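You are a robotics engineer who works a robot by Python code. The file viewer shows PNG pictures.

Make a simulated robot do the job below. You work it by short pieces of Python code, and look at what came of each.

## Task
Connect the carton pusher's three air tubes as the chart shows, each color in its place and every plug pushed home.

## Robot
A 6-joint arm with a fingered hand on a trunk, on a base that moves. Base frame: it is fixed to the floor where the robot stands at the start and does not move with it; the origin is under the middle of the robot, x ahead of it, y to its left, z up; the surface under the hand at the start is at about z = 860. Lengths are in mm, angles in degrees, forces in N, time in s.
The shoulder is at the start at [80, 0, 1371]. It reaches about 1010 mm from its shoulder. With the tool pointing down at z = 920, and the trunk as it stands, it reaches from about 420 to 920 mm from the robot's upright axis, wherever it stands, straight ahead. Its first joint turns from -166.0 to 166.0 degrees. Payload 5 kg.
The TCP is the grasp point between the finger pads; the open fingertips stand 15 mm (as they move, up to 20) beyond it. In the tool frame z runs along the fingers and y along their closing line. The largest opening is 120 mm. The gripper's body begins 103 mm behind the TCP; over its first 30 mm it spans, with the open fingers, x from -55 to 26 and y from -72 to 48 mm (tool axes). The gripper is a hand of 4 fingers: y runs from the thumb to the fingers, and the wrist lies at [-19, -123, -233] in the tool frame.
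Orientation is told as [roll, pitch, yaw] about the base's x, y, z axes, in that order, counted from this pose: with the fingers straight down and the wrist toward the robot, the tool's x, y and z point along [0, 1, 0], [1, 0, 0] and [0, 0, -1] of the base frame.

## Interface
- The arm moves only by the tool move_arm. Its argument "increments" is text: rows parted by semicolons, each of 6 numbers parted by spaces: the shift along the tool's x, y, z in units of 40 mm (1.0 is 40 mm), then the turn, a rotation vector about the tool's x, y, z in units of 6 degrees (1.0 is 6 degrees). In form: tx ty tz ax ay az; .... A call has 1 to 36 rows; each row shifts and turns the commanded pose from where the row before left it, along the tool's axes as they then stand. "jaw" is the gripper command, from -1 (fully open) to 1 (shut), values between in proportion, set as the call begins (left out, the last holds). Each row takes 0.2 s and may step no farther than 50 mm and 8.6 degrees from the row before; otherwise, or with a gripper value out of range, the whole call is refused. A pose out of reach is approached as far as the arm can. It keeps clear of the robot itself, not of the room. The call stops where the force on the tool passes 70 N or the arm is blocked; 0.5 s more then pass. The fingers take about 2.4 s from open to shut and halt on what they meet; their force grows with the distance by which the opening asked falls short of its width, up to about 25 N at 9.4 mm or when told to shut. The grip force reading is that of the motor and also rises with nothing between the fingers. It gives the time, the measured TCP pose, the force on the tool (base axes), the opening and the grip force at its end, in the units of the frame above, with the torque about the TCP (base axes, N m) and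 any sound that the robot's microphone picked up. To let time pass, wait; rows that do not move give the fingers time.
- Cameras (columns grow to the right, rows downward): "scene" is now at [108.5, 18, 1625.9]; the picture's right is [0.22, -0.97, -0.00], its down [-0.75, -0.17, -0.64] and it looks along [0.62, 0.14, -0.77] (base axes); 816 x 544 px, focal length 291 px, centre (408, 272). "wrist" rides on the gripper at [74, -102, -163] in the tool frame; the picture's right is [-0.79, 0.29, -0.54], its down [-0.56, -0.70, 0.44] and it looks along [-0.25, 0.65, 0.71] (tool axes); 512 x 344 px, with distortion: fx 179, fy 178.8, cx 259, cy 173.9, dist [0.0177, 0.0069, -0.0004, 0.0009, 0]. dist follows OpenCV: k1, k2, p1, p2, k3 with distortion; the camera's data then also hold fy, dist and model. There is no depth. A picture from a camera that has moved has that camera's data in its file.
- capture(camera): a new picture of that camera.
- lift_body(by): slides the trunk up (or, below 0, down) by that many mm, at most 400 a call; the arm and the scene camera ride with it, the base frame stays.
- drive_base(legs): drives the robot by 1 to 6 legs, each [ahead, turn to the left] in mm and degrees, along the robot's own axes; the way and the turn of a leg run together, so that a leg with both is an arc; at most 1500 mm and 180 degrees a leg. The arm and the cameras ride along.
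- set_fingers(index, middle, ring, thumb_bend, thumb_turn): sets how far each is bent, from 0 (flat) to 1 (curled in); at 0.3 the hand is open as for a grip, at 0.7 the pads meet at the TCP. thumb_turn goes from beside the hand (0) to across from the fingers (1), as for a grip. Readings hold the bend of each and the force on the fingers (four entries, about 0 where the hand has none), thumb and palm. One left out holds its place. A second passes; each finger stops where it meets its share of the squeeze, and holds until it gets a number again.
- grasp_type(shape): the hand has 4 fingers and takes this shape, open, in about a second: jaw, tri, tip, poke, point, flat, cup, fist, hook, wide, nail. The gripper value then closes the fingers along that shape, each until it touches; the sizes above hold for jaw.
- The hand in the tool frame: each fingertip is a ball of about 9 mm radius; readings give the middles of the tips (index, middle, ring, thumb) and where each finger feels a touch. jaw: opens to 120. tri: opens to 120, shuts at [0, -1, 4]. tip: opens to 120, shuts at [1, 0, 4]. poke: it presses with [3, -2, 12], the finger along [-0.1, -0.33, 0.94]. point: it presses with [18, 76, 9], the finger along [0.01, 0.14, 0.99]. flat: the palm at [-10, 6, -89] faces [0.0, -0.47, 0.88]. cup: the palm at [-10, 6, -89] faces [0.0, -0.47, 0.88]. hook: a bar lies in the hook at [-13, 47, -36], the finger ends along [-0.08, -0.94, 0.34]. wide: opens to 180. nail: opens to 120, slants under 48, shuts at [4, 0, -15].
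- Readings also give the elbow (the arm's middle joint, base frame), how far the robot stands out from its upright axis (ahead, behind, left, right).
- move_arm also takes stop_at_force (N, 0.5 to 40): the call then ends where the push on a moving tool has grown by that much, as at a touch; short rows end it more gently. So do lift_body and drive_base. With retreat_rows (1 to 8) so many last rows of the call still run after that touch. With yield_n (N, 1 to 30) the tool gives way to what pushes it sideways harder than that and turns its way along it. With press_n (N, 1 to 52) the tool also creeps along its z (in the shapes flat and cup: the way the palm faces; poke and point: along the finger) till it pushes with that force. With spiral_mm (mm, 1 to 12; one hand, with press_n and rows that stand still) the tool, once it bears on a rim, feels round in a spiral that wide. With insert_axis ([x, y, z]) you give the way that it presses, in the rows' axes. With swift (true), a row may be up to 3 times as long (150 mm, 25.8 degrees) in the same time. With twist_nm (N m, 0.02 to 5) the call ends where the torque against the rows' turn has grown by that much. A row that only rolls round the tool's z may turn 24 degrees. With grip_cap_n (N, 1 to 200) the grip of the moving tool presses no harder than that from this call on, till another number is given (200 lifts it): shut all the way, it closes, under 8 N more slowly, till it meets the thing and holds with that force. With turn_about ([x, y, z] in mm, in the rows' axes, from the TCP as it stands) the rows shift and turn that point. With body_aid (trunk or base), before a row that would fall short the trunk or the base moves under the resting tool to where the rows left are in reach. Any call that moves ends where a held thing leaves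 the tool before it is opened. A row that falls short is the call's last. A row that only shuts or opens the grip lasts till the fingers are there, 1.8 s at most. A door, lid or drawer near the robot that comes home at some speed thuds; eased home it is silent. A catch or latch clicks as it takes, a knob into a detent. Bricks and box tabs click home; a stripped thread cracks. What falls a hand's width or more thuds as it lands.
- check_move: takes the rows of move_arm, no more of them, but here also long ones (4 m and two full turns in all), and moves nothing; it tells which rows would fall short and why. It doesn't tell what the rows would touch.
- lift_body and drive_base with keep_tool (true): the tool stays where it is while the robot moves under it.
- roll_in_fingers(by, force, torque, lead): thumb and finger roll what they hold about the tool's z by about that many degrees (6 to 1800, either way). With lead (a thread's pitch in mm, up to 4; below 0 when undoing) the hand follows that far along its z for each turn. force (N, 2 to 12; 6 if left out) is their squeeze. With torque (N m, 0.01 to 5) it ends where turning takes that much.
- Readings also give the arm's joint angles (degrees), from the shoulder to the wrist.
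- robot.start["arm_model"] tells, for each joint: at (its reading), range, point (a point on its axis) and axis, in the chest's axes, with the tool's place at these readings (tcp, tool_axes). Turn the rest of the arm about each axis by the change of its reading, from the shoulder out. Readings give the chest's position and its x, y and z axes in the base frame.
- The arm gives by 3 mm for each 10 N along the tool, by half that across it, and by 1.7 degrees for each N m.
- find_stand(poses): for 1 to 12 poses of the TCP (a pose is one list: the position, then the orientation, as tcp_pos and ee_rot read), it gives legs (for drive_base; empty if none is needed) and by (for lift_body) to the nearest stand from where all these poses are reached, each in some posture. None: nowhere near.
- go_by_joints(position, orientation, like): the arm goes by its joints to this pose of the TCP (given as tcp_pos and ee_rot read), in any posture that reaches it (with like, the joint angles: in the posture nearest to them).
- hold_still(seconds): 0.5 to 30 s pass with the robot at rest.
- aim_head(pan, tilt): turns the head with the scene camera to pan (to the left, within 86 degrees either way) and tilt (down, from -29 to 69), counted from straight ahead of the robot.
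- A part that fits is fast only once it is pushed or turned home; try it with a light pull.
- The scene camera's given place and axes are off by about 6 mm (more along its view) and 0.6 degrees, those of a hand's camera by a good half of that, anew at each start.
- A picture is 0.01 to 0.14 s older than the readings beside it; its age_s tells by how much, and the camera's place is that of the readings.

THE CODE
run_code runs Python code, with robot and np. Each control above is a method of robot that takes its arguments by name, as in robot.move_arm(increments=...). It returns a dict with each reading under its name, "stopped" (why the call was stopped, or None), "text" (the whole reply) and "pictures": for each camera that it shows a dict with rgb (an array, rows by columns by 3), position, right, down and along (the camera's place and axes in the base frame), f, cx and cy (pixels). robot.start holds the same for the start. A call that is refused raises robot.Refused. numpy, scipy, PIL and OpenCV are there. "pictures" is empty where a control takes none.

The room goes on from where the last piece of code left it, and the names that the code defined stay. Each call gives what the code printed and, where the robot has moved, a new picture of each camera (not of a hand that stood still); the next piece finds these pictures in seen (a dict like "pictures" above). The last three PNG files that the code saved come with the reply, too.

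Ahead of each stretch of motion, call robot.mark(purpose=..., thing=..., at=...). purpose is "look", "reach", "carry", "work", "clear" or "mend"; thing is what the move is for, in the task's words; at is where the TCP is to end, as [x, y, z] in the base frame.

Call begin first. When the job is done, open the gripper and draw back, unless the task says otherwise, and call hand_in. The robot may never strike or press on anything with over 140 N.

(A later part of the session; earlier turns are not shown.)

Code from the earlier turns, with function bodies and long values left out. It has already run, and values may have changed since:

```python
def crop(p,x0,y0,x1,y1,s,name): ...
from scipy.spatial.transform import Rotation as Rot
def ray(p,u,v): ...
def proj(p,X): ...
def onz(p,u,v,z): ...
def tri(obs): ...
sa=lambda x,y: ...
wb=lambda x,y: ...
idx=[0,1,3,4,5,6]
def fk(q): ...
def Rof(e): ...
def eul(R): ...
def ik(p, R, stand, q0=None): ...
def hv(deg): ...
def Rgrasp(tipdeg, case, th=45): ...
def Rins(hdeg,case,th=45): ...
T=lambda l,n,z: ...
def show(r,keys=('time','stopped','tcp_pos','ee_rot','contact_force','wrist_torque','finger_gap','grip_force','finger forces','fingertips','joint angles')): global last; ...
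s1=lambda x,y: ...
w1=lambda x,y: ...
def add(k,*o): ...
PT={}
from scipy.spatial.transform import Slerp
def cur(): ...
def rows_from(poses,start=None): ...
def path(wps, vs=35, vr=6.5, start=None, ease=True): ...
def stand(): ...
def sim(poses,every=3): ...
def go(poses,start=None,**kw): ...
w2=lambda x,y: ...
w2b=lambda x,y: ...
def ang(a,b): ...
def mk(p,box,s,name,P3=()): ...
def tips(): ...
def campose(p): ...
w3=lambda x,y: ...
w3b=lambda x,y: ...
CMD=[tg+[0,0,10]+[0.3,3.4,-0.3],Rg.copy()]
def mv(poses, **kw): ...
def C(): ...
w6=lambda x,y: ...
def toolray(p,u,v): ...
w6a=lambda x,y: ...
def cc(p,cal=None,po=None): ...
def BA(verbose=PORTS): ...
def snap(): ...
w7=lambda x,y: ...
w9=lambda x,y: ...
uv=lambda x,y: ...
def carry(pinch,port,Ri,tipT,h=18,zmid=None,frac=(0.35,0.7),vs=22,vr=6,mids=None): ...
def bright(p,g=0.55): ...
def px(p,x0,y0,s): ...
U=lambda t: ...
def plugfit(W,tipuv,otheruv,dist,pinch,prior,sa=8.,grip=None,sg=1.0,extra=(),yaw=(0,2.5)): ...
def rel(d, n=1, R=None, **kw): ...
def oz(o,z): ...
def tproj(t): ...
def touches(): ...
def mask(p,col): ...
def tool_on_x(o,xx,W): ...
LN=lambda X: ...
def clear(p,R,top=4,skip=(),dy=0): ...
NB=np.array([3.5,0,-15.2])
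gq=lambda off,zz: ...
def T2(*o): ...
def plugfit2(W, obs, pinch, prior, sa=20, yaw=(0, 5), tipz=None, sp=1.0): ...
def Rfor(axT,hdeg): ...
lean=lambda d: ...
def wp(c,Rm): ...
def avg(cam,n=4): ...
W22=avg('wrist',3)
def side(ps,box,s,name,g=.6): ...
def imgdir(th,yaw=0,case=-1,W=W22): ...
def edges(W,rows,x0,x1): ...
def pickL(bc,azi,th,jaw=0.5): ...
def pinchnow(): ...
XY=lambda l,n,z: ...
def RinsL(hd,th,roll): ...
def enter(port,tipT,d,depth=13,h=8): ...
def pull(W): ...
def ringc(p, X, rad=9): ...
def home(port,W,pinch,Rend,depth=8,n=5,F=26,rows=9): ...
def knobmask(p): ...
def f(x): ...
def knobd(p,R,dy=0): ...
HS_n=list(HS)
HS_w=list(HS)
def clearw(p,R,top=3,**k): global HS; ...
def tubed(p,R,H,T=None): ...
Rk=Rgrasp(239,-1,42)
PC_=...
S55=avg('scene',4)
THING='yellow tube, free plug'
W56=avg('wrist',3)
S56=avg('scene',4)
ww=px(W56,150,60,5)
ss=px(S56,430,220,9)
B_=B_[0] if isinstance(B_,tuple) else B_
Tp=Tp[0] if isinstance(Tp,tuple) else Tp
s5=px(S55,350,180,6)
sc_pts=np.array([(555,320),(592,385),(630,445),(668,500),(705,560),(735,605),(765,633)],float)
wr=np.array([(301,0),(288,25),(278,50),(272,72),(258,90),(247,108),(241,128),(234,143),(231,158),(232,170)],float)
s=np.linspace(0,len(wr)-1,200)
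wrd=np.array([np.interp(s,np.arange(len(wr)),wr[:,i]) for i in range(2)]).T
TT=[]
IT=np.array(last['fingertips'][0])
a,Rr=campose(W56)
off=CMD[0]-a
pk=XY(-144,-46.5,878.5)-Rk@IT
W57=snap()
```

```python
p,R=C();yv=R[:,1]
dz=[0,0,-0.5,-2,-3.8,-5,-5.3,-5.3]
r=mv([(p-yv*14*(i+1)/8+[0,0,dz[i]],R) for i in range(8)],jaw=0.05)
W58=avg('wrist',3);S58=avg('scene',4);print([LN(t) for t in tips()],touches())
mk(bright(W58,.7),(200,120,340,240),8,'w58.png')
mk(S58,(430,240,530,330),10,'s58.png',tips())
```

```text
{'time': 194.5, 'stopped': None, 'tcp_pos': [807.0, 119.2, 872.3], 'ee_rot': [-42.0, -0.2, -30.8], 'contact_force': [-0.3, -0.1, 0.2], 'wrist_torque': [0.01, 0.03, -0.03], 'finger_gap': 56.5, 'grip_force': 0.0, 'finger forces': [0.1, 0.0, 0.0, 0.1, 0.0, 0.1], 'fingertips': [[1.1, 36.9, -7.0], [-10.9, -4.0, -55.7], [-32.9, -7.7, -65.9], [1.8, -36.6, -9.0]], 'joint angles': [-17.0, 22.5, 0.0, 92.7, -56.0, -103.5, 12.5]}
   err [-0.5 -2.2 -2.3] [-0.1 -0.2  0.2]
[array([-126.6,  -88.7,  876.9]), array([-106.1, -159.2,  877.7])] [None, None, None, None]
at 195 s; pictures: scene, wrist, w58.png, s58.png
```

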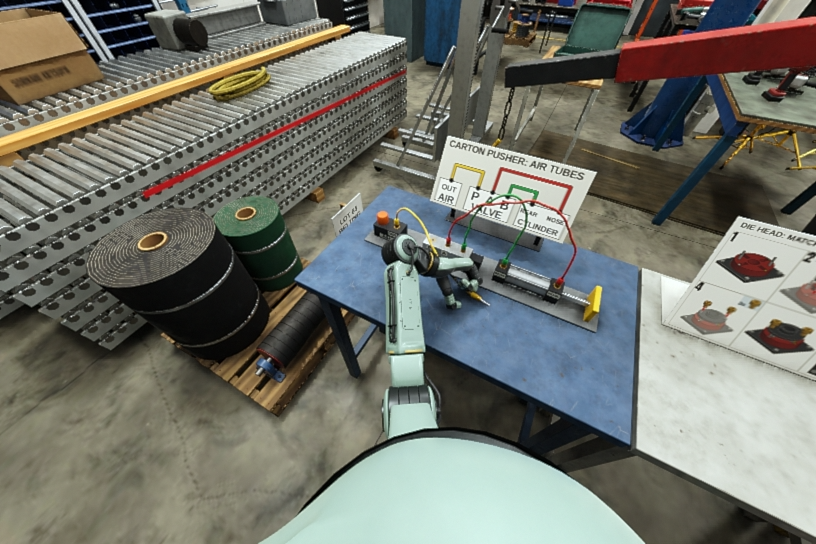

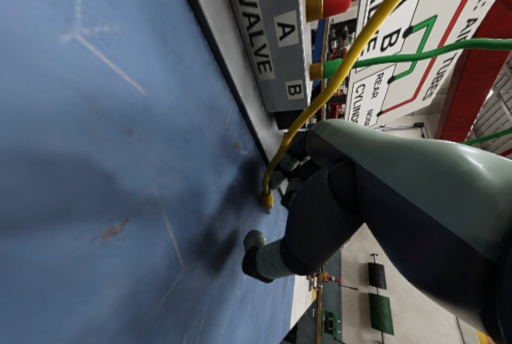

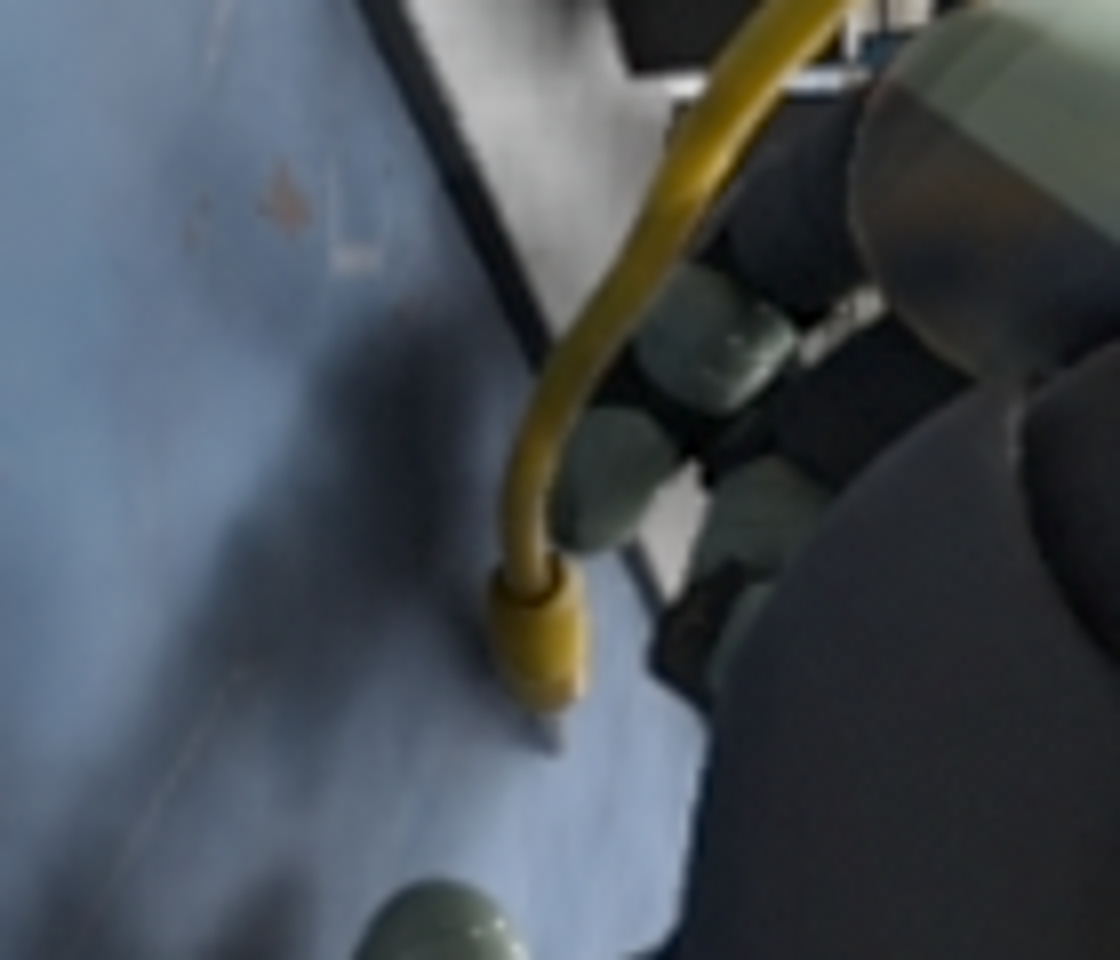

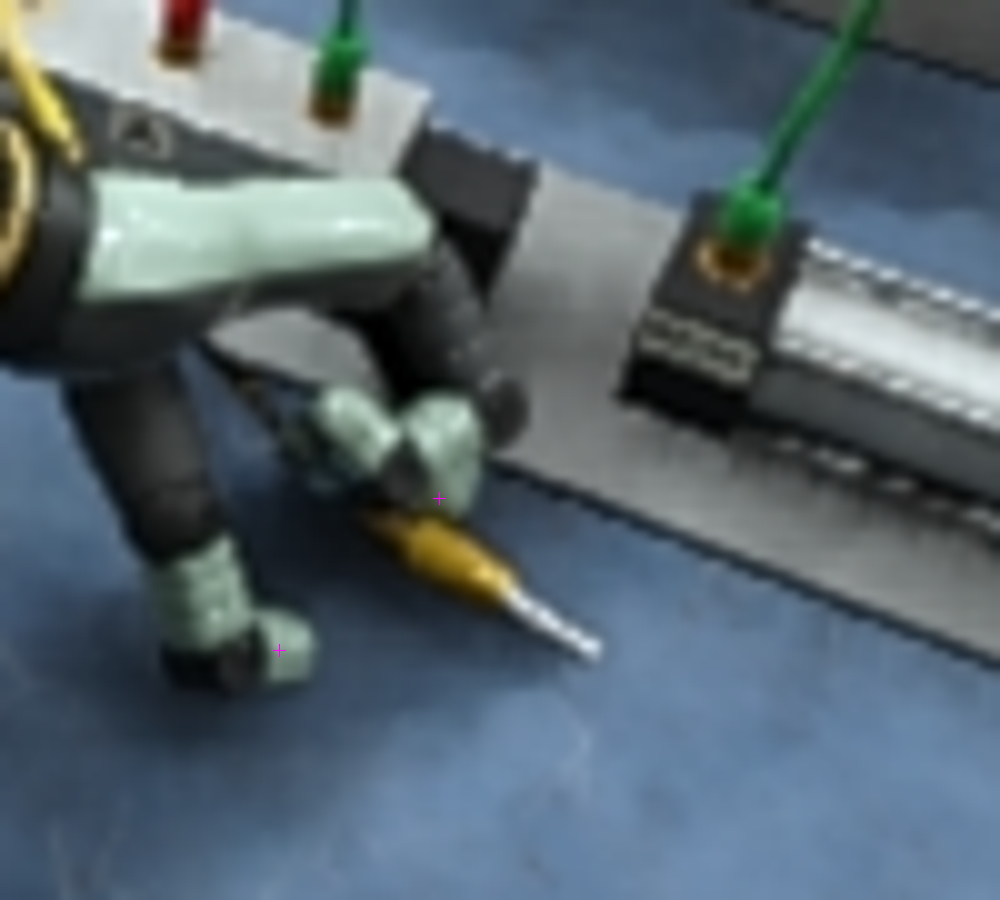

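```python
ww=px(W58,200,120,8);ss=px(S58,430,240,10)
B_,e1=T2(ww(537,615),ss(437,550));Tp,e2=T2(ww(554,750),ss(604,658));print(e1,e2)
d=Tp-B_;az=np.degrees(np.arctan2(d[1],d[0]));print(B_,Tp,LN(B_),LN(Tp),np.linalg.norm(d),az,np.degrees(np.arcsin(d[2]/np.linalg.norm(d))))
TUBE2=np.array([XY(*t) for t in[(180,0,950),(172,-5,990),(130,-18,1020),(70,-35,1010),(20,-52,983),(-14,-63,958),(-39,-72,935),(-64,-80,913),(-90,-91,893),(-112,-102,880)]])
for th in (30,36,42):
    Rg=Rgrasp(az,-1,th);tg=B_*[1,1,0]+[0,0,871.5]-Rg@(NB+[0,-1.5,0])
    print(th,clear(tg,Rg,6),tubed(tg,Rg,HS_n,TUBE2),ik(tg,Rg,stand(),np.array(last['joint angles']))[0][idx])
pin=np.array([4.,-2,-15.3])
for th in (40,45,50,55):
    ax=np.array([-np.cos(np.radians(th)),0,np.sin(np.radians(th))])
    for hd in (-30,-36,-42):
        Ri=Rfor(ax,hd);o=[]
        for h in (62,19):
            pi=PT['P']+[0,0,h]-Ri@pin
            q4,e,_=ik(pi,Ri,stand(),np.array([0,10,0,80,-50,-100,150.]));o+=[q4[idx][2:],round(e,1)]
        print(th,hd,*o,clear(pi,Ri,3,dy=-12),clear(pi,Ri,1,dy=0))
```

```text
[0.7 0.7] [0.4 0.4]
[825.3 104.  872.9] [806.5  54.  862.2] [-132.1 -103.9  872.9] [-185.4 -108.2  862.2] 54.49899337739182 -110.59026280246626 -11.332418332854722
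30 [(0.0, 'th prox', 'table'), (0.4, 'th tip', 'table'), (2.1, 'idx tip', 'table'), (3.5, 'idx mid', 'plate'), (5.4, 'idx tip', 'plate'), (8.2, 'idx mid', 'table')] [(16.4, 'mid mid'), (16.4, 'th tip')] [ -9.2  17.2 103.2 -40.  -93.7   6.4]
36 [(-0.1, 'th prox', 'table'), (0.4, 'th tip', 'table'), (2.0, 'idx tip', 'table'), (2.9, 'idx mid', 'plate'), (4.9, 'idx tip', 'plate'), (7.5, 'idx mid', 'table')] [(11.1, 'knuckles'), (14.6, 'mid mid')] [-11.3  18.  100.2 -45.7 -93.8   5.4]
42 [(-0.3, 'th prox', 'table'), (0.4, 'th tip', 'table'), (2.0, 'idx tip', 'table'), (2.2, 'idx mid', 'plate'), (4.2, 'idx tip', 'plate'), (6.8, 'idx mid', 'table')] [(2.8, 'knuckles'), (12.8, 'mid mid')] [-13.2  18.7  96.8 -51.1 -93.8   4.6]
40 -30 [  55.3  -61.  -105.   147. ] 0.0 [  49.1  -59.7 -101.7  153. ] 0.0 [(2.2, 'mid prox', 'valve'), (3.7, 'mid mid', 'valve'), (5.9, 'idx mid', 'plugA')] [(-1.7, 'idx mid', 'plugA')]
40 -36 [  45.1  -60.  -107.6  154.6] 0.0 [  36.7  -58.1 -103.6  161.5] 0.0 [(4.2, 'mid prox', 'valve'), (5.2, 'mid mid', 'valve'), (6.1, 'th tip', 'valve')] [(2.2, 'idx mid', 'plugA')]
40 -42 [  30.   -57.2 -108.5  164.7] 0.0 [  19.7  -55.  -102.8  172. ] 3.5 [(5.7, 'mid mid', 'valve'), (6.0, 'ring mid', 'valve'), (6.1, 'th tip', 'valve')] [(5.7, 'mid mid', 'valve')]
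45 -30 [  54.6  -57.8 -107.1  143.7] 0.0 [  48.6  -56.3 -103.5  149.4] 0.0 [(3.9, 'mid prox', 'valve'), (5.1, 'idx mid', 'plugA'), (5.4, 'mid mid', 'valve')] [(-2.2, 'idx mid', 'plugA')]
45 -36 [  44.5  -56.5 -109.2  151.4] 0.0 [  36.6  -54.6 -105.   157.9] 0.0 [(5.9, 'mid prox', 'valve'), (6.2, 'th tip', 'valve'), (7.0, 'mid mid', 'valve')] [(1.6, 'idx mid', 'plugA')]
45 -42 [  29.8  -53.7 -109.6  161.5] 0.0 [  12.   -50.8 -101.3  172. ] 2.0 [(6.2, 'th tip', 'valve'), (7.5, 'th prox', 'valve'), (7.6, 'mid mid', 'valve')] [(5.6, 'idx mid', 'plugA')]
50 -30 [  53.1  -54.6 -109.1  140.8] 0.0 [  47.5  -52.9 -105.3  146.2] 0.0 [(4.2, 'idx mid', 'plugA'), (5.7, 'mid prox', 'valve'), (6.3, 'th tip', 'valve')] [(-2.7, 'idx mid', 'plugA')]
50 -36 [  43.2  -53.  -110.8  148.7] 0.0 [  35.5  -51.1 -106.2  154.9] 0.0 [(6.3, 'th tip', 'valve'), (7.5, 'mid prox', 'valve'), (7.6, 'idx mid', 'plugA')] [(1.0, 'idx mid', 'plugA')]
50 -42 [  28.3  -50.  -110.5  158.9] 0.0 [  11.9  -47.2 -101.9  168.4] 2.3 [(6.3, 'th tip', 'valve'), (7.7, 'th prox', 'valve'), (9.2, 'idx tip', 'valve')] [(4.9, 'idx mid', 'plugA')]
55 -30 [  51.   -51.3 -111.   138.3] 0.0 [  45.4  -49.6 -107.   143.5] 0.0 [(3.3, 'idx mid', 'plugA'), (6.4, 'th tip', 'valve'), (7.1, 'idx mid', 'tubeA')] [(-3.3, 'idx mid', 'plugA')]
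55 -36 [  41.   -49.5 -112.2  146.4] 0.0 [  33.2  -47.5 -107.2  152.4] 0.0 [(6.4, 'th tip', 'valve'), (6.7, 'idx mid', 'plugA'), (8.4, 'th prox', 'valve')] [(0.3, 'idx mid', 'plugA')]
55 -42 [  25.2  -46.1 -110.8  157.1] 0.0 [  11.9  -43.7 -102.6  164.8] 3.5 [(6.4, 'th tip', 'valve'), (7.9, 'th prox', 'valve'), (9.2, 'idx tip', 'valve')] [(4.2, 'idx mid', 'plugA')]
at 195 s; pictures: none, as the robot has not moved
```

```python
u=(Tp-B_)/np.linalg.norm(Tp-B_);bc=Tp-52*u;print(LN(bc))
Rg=Rgrasp(az,-1,38)
gc=bc*[1,1,0]+[0,0,871.5]
tg=gc-Rg@np.array([3.6,-1.2,-15.2])
a,Rr=campose(W58);off=CMD[0]-a;print(off)
robot.mark(purpose='reach',thing=THING,at=list(tg))
p,R=C();SL=Slerp([0,1],Rot.from_matrix([R,Rg]));tgc=tg+off*[.7,.7,.7]
P_=[(p+(tgc-p)*[f_,f_,g_],SL(f_).as_matrix()) for f_,g_ in((.25,.1),(.55,.35),(.8,.65),(.95,.9),(1,1))]
r=mv(P_,jaw=0.5)
W59=avg('wrist',3);S59=avg('scene',4);print([LN(t) for t in tips()],touches(),campose(W59)[0]-tg)
mk(bright(W59,.6),(225,150,315,240),12,'w59.png',[gc,Tp])
mk(S59,(440,260,510,320),15,'s59.png',tips()+[gc,Tp])
```

```text
[-134.6 -104.1  872.4]
[0.9 2.6 1.3]
{'time': 196.1, 'stopped': None, 'tcp_pos': [820.5, 91.0, 861.0], 'ee_rot': [-37.8, 0.1, -20.5], 'contact_force': [0.0, -0.7, -0.2], 'wrist_torque': [-0.01, 0.01, -0.03], 'finger_gap': 28.9, 'grip_force': 0.1, 'finger forces': [0.2, 0.0, 0.0, 0.0, 0.1, 0.1], 'fingertips': [[3.5, 19.5, -16.8], [-10.7, -4.0, -57.2], [-33.2, -7.8, -66.5], [3.3, -22.8, -18.3]], 'joint angles': [-11.9, 18.0, 0.0, 99.5, -47.3, -93.9, 4.9]}
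   err [-1.5 -0.7 -1.7] [0.2 0.  0.1]
[array([-134.4,  -84.5,  872.1]), array([-130.4, -126.6,  873.5])] [None, None, None, None] [-0.6  0.1  1.3]
at 197 s; pictures: scene, wrist, w59.png, s59.png
```

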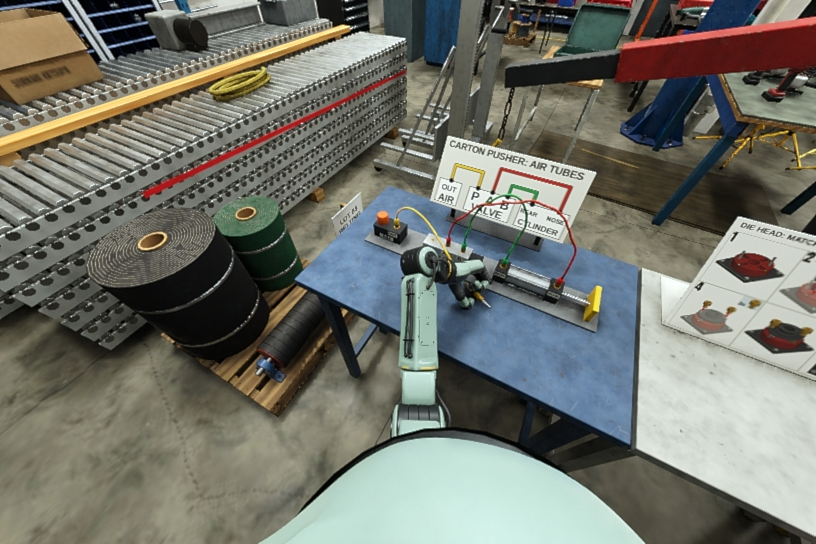

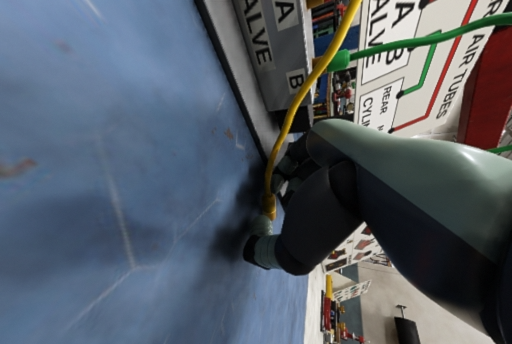

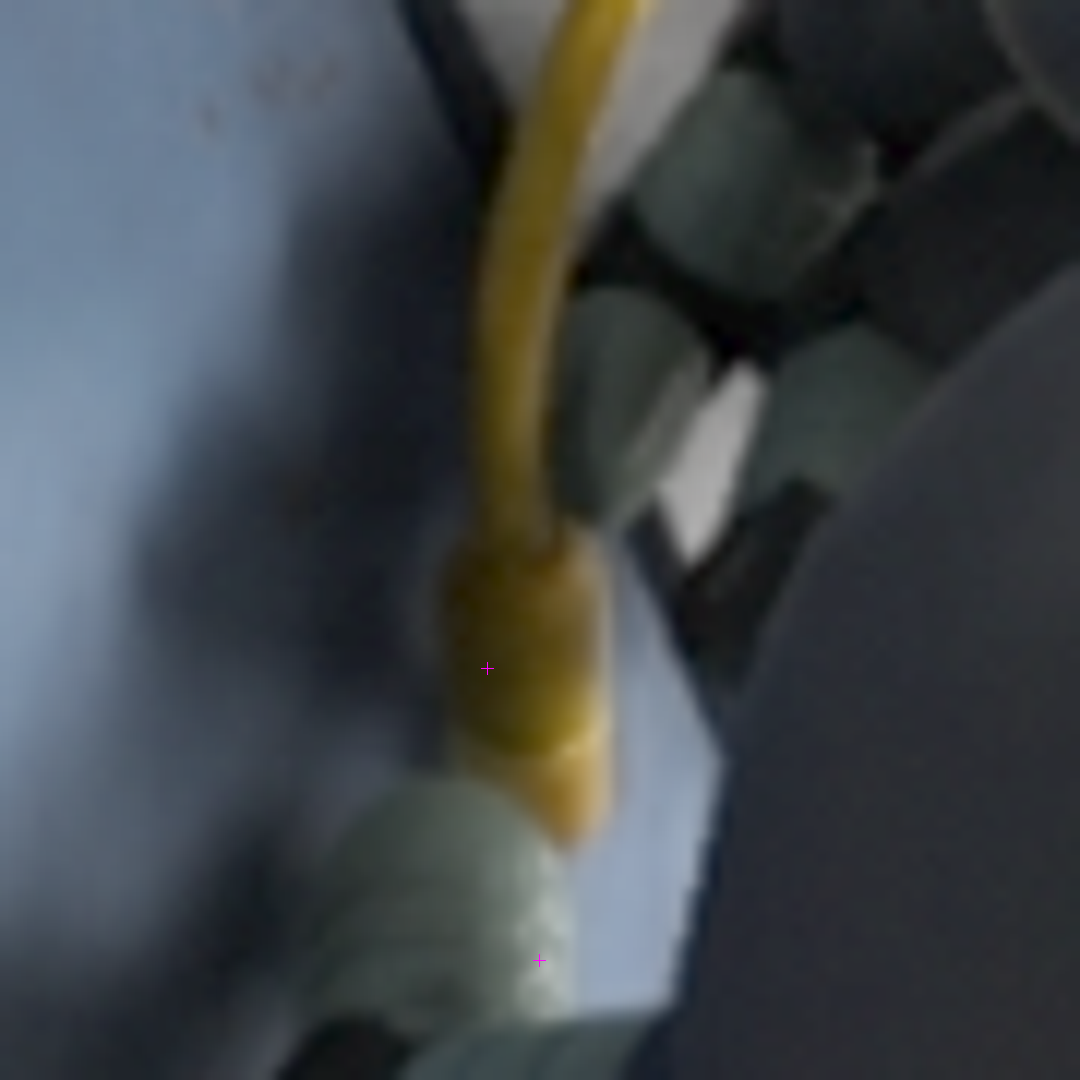

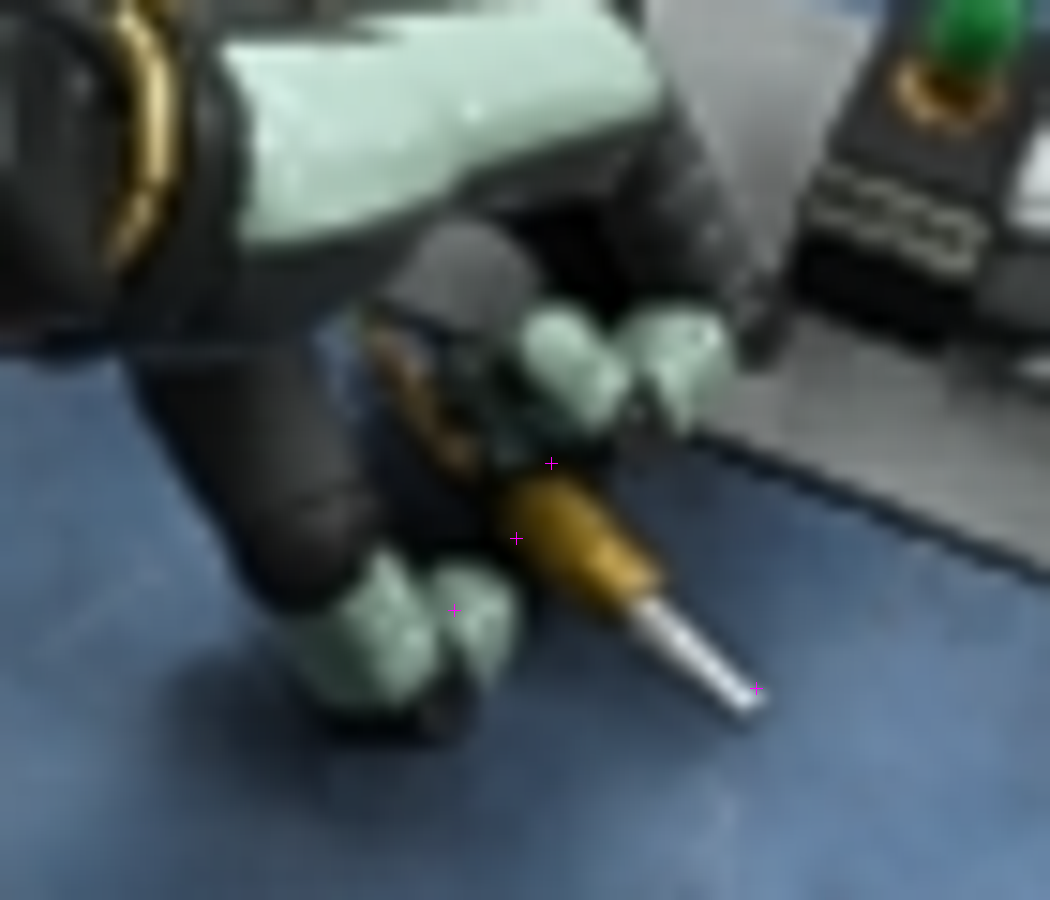

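```python
ww=px(W59,225,150,12);ss=px(S59,440,260,15)
B2,e1=T2(ww(526,640),ss(545,517));print(e1,LN(B2))
T2_=oz(ss(760,714),862.7);d=T2_-B2;print(LN(T2_),np.linalg.norm(d),np.degrees(np.arctan2(d[1],d[0])))
a,Rr=campose(W59);print('body in tool',Rr.T@(B2-a),'tip',Rr.T@(T2_-a))
u=Rr.T@d/np.linalg.norm(d);print('axis',u,'pinch behind tip',(Rr.T@(T2_-a)-[3.8,-2,-15.5])@u)
```

```text
[0.5 0.5] [-138.   -98.5  873. ]
[-187.8 -113.6  862.7] 53.129715568222146 -122.88702456994098
body in tool [  1.2   5.3 -13.6] tip [-32.6  -5.9  25.8]
axis [-0.6 -0.2  0.7] pinch behind tip 54.632835477979235
at 197 s; pictures: none, as the robot has not moved
```

```python
p,R=C();d=hv(247)*2.5+R[:,1]*1.2+[0,0,-0.5]
r=mv([(p+d*.6,R)]+[(p+d,R)]*5,jaw=1,grip_cap_n=6);print(touches(),pinchnow())
W60=avg('wrist',3);S60=avg('scene',4)
mk(bright(W60,.6),(225,150,315,240),12,'w60.png')
mk(S60,(440,260,510,320),15,'s60.png',tips())
```

```text
{'time': 198.6, 'stopped': None, 'tcp_pos': [821.9, 87.0, 861.7], 'ee_rot': [-37.8, 0.0, -20.5], 'contact_force': [-0.3, 0.3, 0.5], 'wrist_torque': [-0.01, 0.0, 0.0], 'finger_gap': 10.8, 'grip_force': 3.0, 'finger forces': [2.3, 0.0, 0.0, 0.1, 2.0, 0.0], 'fingertips': [[4.8, 11.5, -15.2], [-11.1, -5.0, -62.6], [-32.3, -8.0, -72.2], [3.0, -18.5, -16.9]], 'joint angles': [-11.6, 17.9, 0.0, 99.5, -47.2, -93.6, 4.9]}
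   err [-0.2 -1.9 -0.5] [ 0.2 -0.1  0.1]
[[4.9, 5.0, -14.6], None, None, [3.0, -9.9, -15.0]] (array([  3.9,  -3.5, -15.4]), np.float64(0.5729386976834856))
at 199 s; pictures: scene, wrist, w60.png, s60.png
```

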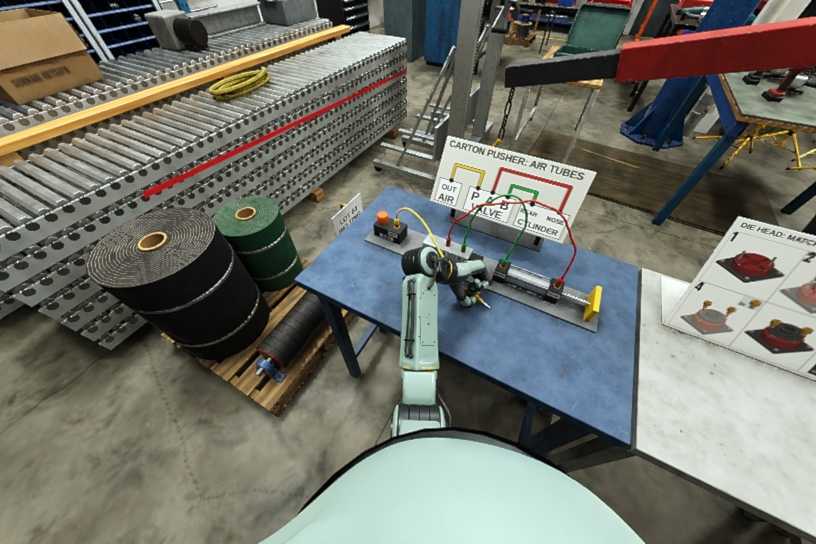

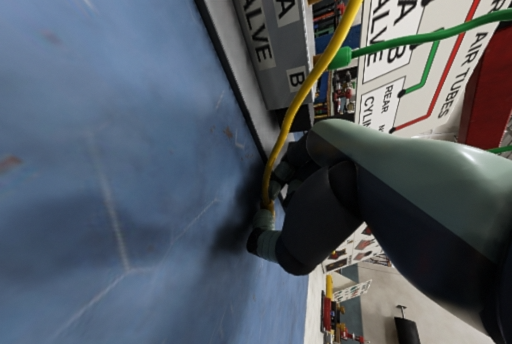

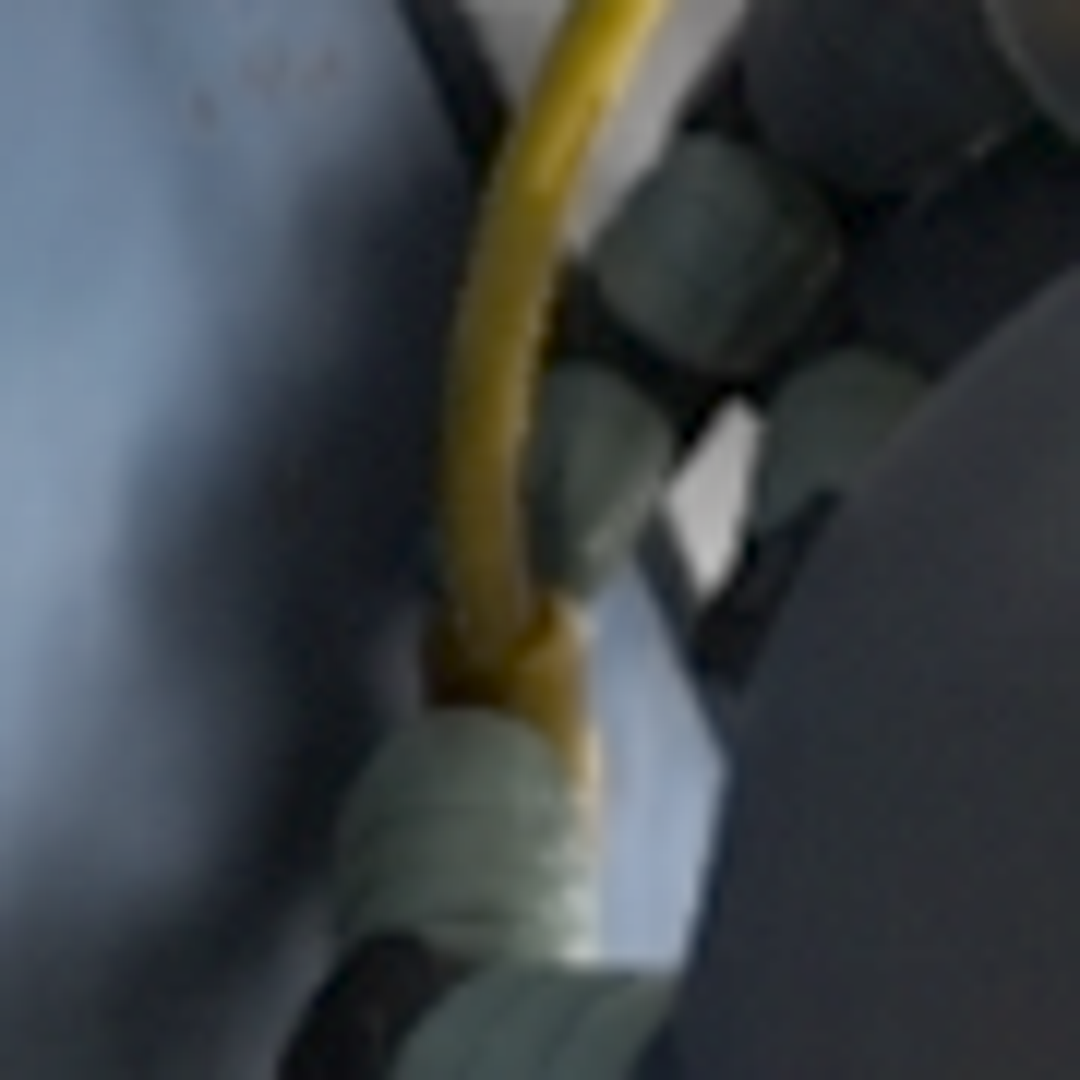

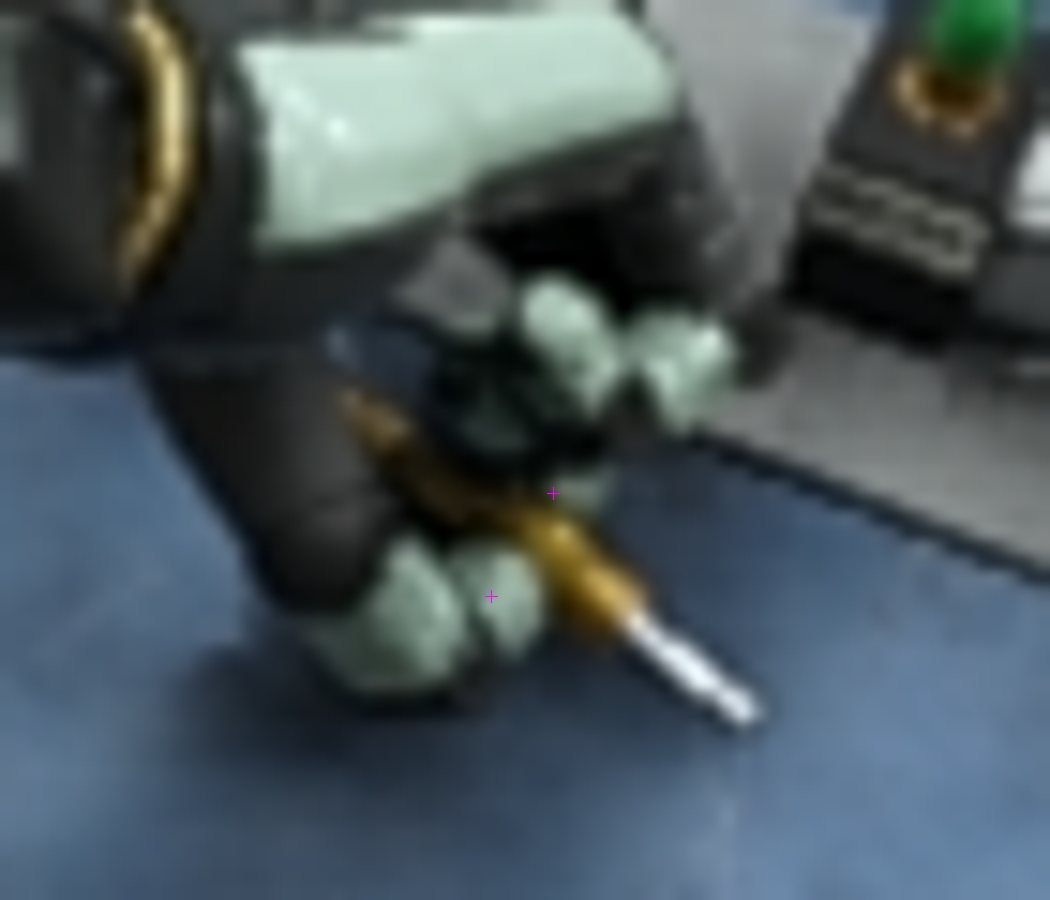

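```python
ss=px(S60,440,260,15);pinch=pinchnow()[0]
pr=np.array([-np.cos(np.radians(49)),0,np.sin(np.radians(49))])
tip60,ax60=plugfit2(W60,[(ss(758,720),0,.4),(ss(628,617),30,.6)],pinch,pr,sa=10,yaw=(-2,5),tipz=(862.7,1))
robot.mark(purpose='carry',thing='yellow tube, free plug to P',at=list(PT['P']+[0,0,50]))
p,R=C()
r=mv([(p+[0,0,h],R) for h in(0,1,3,7,12)],jaw=1,grip_cap_n=200);print(touches(),pinchnow())
W61=avg('wrist',4);S61=avg('scene',6)
mk(bright(W61,.6),(225,150,315,240),12,'w61.png')
mk(S61,(440,260,510,320),15,'s61.png',tips())
```

```text
tip [-32.17  -7.29  24.91] sd [0.98 1.42 0.91] axis [-0.66 -0.07  0.75] theta 48.4 yaw -4.1 grip at 54.3 cost 0.52 | base tip [799.85  53.03 862.6 ] axis [-0.41 -0.89 -0.18]
{'time': 199.9, 'stopped': None, 'tcp_pos': [821.3, 88.5, 872.6], 'ee_rot': [-37.8, 0.1, -20.6], 'contact_force': [0.7, 0.1, -0.3], 'wrist_torque': [0.01, -0.02, 0.03], 'finger_gap': 7.5, 'grip_force': 11.2, 'finger forces': [9.2, 0.0, 0.1, 0.1, 9.6, 0.0], 'fingertips': [[4.8, 11.4, -15.5], [-11.3, -3.5, -69.8], [-32.5, -5.5, -77.6], [1.8, -17.6, -15.9]], 'joint angles': [-11.6, 18.5, 0.0, 100.7, -47.3, -94.8, 3.5]}
   err [-0.8 -0.4 -1.6] [ 0.2  0.  -0. ]
[[4.6, 5.2, -15.1], None, None, [2.5, -9.3, -14.0]] (array([  3.3,  -3.1, -15.1]), np.float64(2.96093613416375))
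at 200 s; pictures: scene, wrist, w61.png, s61.png
```

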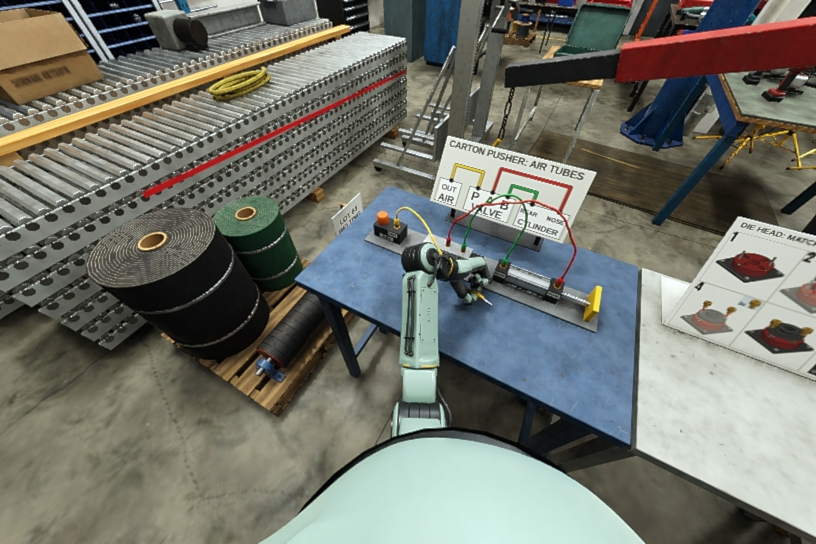

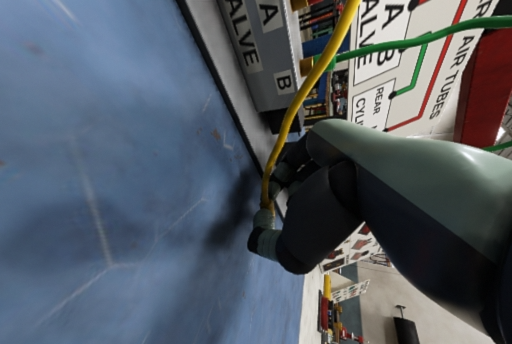

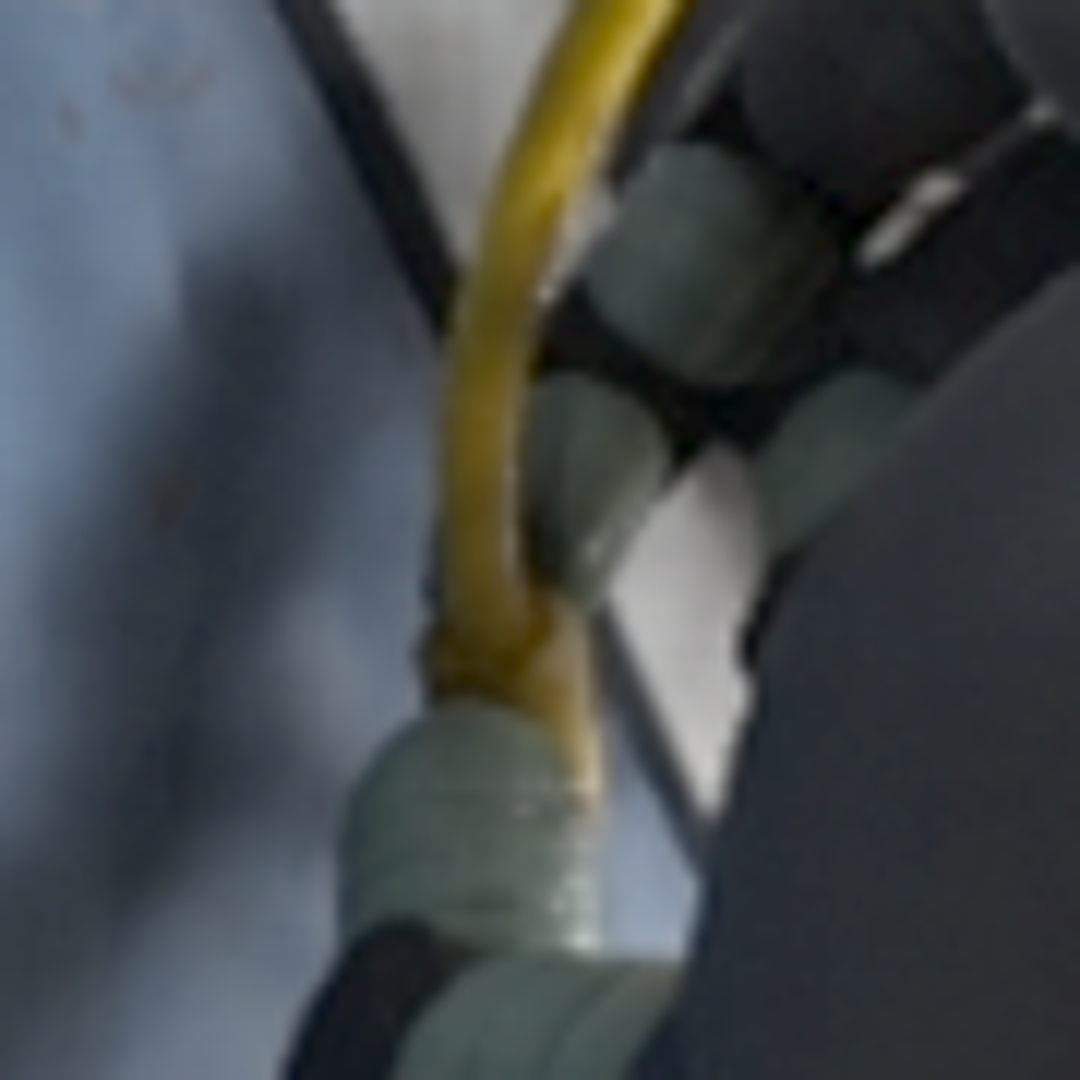

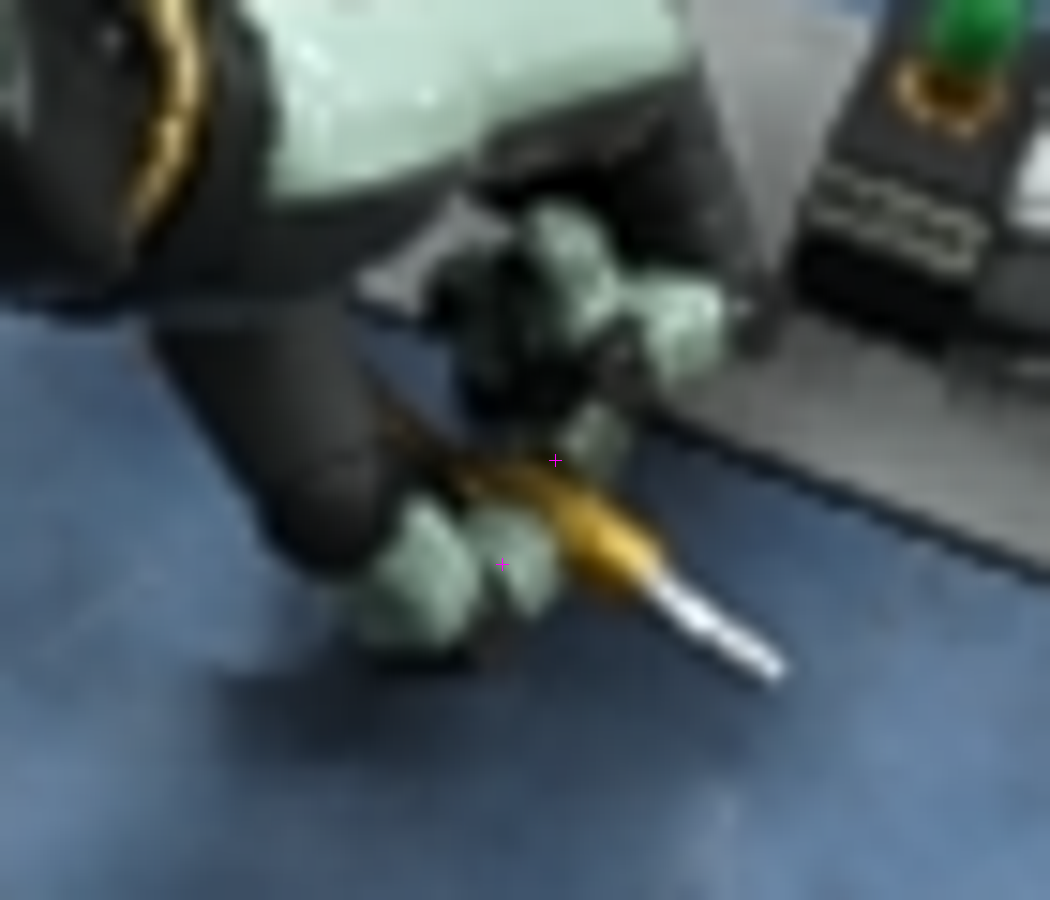

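```python
r=robot.capture(camera='wrist');print({k:r.get(k) for k in('time','grip_force','finger_gap','finger forces','fingertips')});print(r['text'][:400])
ss=px(S61,440,260,15);ww=px(W61,225,150,12);pinch=pinchnow()[0]
tipT,axT=plugfit2(W61,[(ss(785,675),0,.4),(ss(645,578),30,.6),(ww(497,655),59.5,1.)],pinch,pr,sa=5,yaw=(-2,4))
side([(W22,.6),(W60,.6),(W61,.6)],(245,165,295,225),12,'cmp.png')
```

```text
{'time': None, 'grip_force': None, 'finger_gap': None, 'finger forces': None, 'fingertips': None}
taken
tip [-30.71  -4.61  25.62] sd [2.29 2.3  2.33] axis [-0.64 -0.03  0.77] theta 50.4 yaw -1.5 grip at 53.1 cost 0.22 | base tip [803.04  50.82 873.36] axis [-0.37 -0.9  -0.22]
at 200 s; pictures: cmp.png
```

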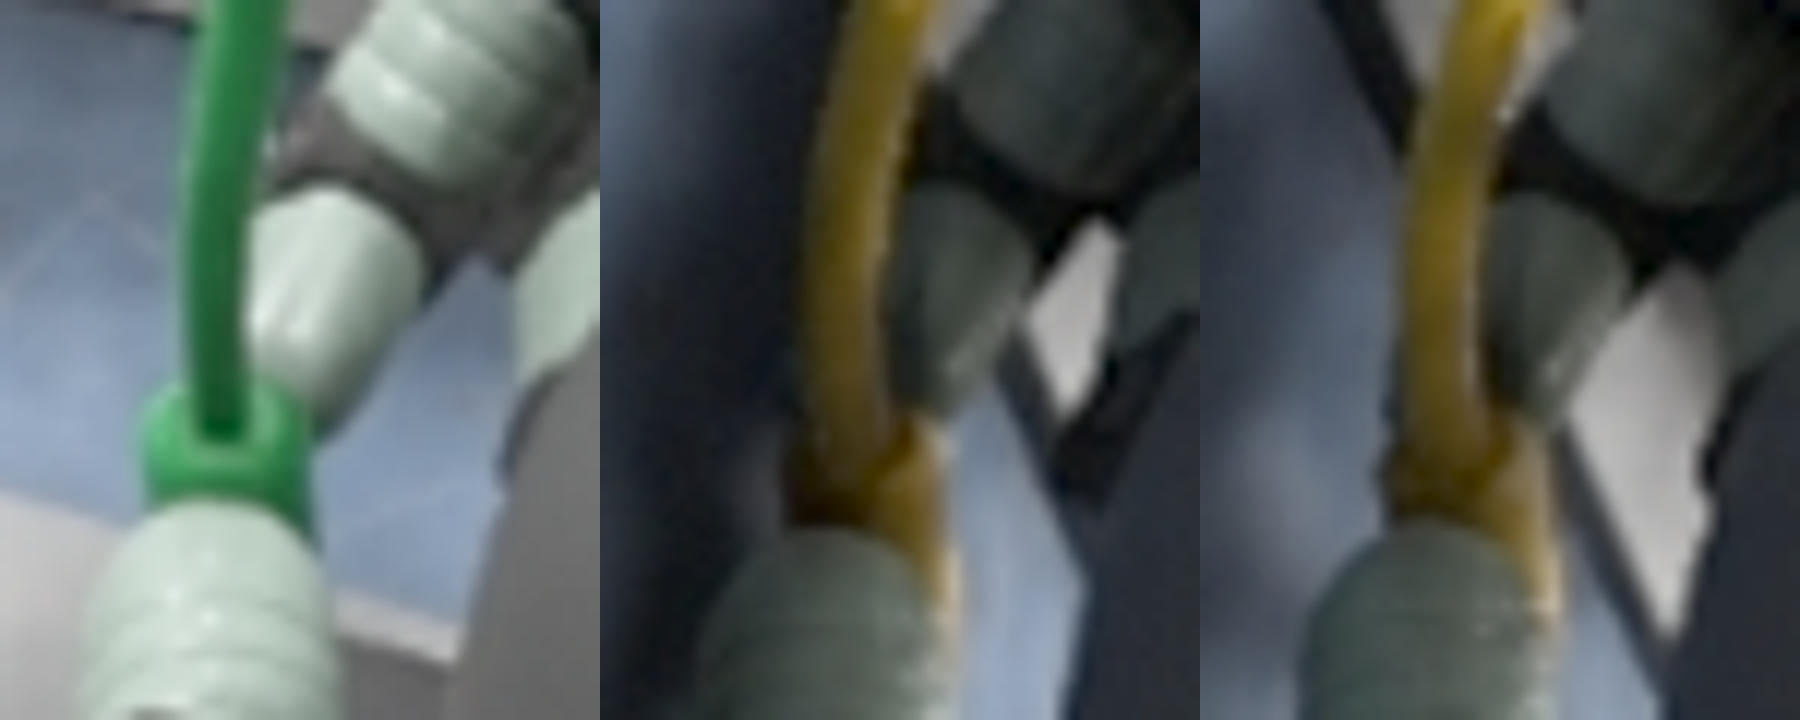

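```python
r=robot.hold_still(seconds=0.5);show(r);print(touches(),pinchnow())
```

```text
{'time': 200.4, 'stopped': None, 'tcp_pos': [820.9, 87.9, 874.0], 'ee_rot': [-37.9, 0.0, -20.6], 'contact_force': [-1.2, -0.1, 0.0], 'wrist_torque': [0.03, 0.02, 0.0], 'finger_gap': 7.5, 'grip_force': 11.7, 'finger forces': [9.3, 0.0, 0.1, 0.0, 9.7, 0.0], 'fingertips': [[4.8, 11.4, -15.5], [-11.3, -3.5, -69.8], [-32.5, -5.5, -77.6], [1.8, -17.6, -15.9]], 'joint angles': [-11.6, 18.6, 0.0, 100.7, -47.3, -94.9, 3.4]}
[[4.9, 5.0, -14.7], None, None, [2.0, -10.3, -14.1]] (array([  3.3,  -3.1, -15.1]), np.float64(2.96093613416375))
at 200 s; pictures: scene, wrist
```

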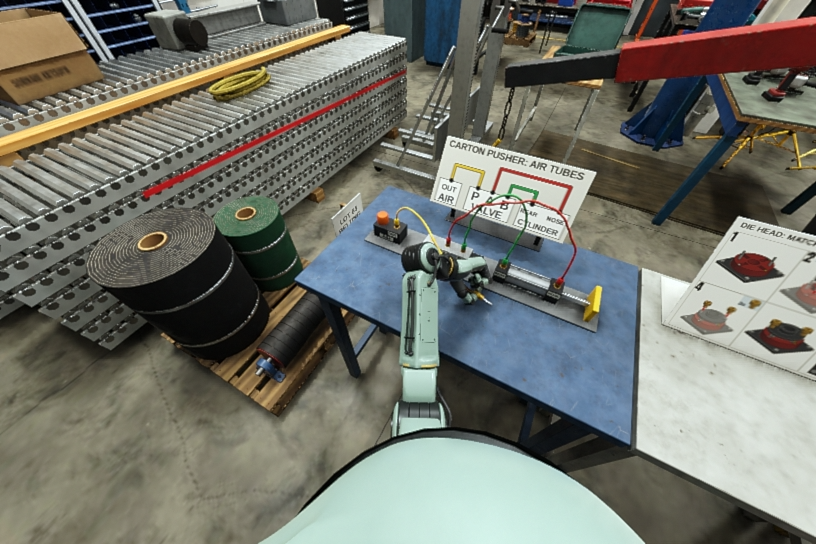

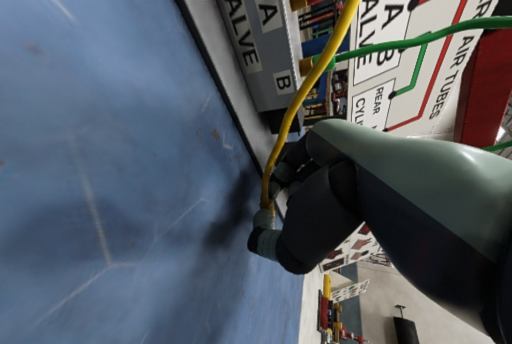

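```python
p,R=C()
r=mv([(p,R)]*2,jaw=1,grip_cap_n=30);print(touches(),pinchnow())
if last['grip_force']<20:
    r=mv([(p,R)]*1,jaw=0.9);print(touches(),pinchnow())
    r=mv([(p,R)]*3,jaw=1);print(touches(),pinchnow())
W62=avg('wrist',4);S62=avg('scene',6)
side([(W22,.6),(W61,.6),(W62,.6)],(245,165,295,225),12,'cmp.png')
mk(S62,(440,260,510,320),15,'s62.png',tips())
```

```text
{'time': 200.9, 'stopped': None, 'tcp_pos': [820.9, 87.9, 874.0], 'ee_rot': [-37.8, 0.0, -20.7], 'contact_force': [0.2, 0.1, -0.1], 'wrist_torque': [0.02, 0.0, -0.03], 'finger_gap': 7.5, 'grip_force': 11.4, 'finger forces': [9.4, 0.0, 0.0, 0.0, 9.6, 0.0], 'fingertips': [[4.8, 11.4, -15.5], [-11.3, -3.5, -69.8], [-32.5, -5.5, -77.6], [1.8, -17.6, -15.9]], 'joint angles': [-11.6, 18.6, 0.0, 100.7, -47.3, -94.9, 3.5]}
   err [-1.2 -1.  -0.2] [ 0.2 -0.1 -0.1]
[[3.5, 4.6, -14.4], None, None, [2.1, -9.7, -13.5]] (array([  3.3,  -3.1, -15.1]), np.float64(2.96093613416375))
{'time': 201.6, 'stopped': None, 'tcp_pos': [820.9, 87.9, 874.0], 'ee_rot': [-37.8, 0.0, -20.7], 'contact_force': [0.0, -0.6, -0.4], 'wrist_torque': [0.01, -0.01, -0.01], 'finger_gap': 8.2, 'grip_force': 3.3, 'finger forces': [4.5, 0.1, 0.1, 0.1, 4.6, 0.1], 'fingertips': [[5.2, 12.2, -14.7], [-10.9, -3.1, -68.5], [-32.5, -4.9, -78.0], [3.8, -18.6, -15.9]], 'joint angles': [-11.6, 18.6, 0.0, 100.7, -47.3, -94.9, 3.5]}
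   err [-1.2 -1.  -0.2] [ 0.2 -0.1 -0.1]
[[5.4, 5.9, -15.6], None, None, [4.3, -10.1, -14.7]] (array([  4.5,  -3.2, -14.7]), np.float64(-0.18602460450752756))
{'time': 202.5, 'stopped': None, 'tcp_pos': [820.9, 88.0, 874.0], 'ee_rot': [-37.9, -0.1, -20.5], 'contact_force': [0.0, 0.3, 0.4], 'wrist_torque': [0.02, -0.01, 0.03], 'finger_gap': 8.3, 'grip_force': 11.6, 'finger forces': [9.6, 0.0, 0.1, 0.0, 9.5, 0.0], 'fingertips': [[5.0, 11.4, -14.8], [-10.9, -3.1, -68.5], [-32.5, -4.9, -78.0], [3.6, -17.2, -16.5]], 'joint angles': [-11.6, 18.6, 0.0, 100.7, -47.3, -94.9, 3.5]}
   err [-1.2 -0.9 -0.2] [ 0.1 -0.1  0.1]
[[4.5, 4.6, -15.0], None, None, [3.1, -10.5, -13.4]] (array([  4.3,  -2.9, -15.1]), np.float64(-0.2003340770078438))
at 203 s; pictures: scene, wrist, cmp.png, s62.png
```

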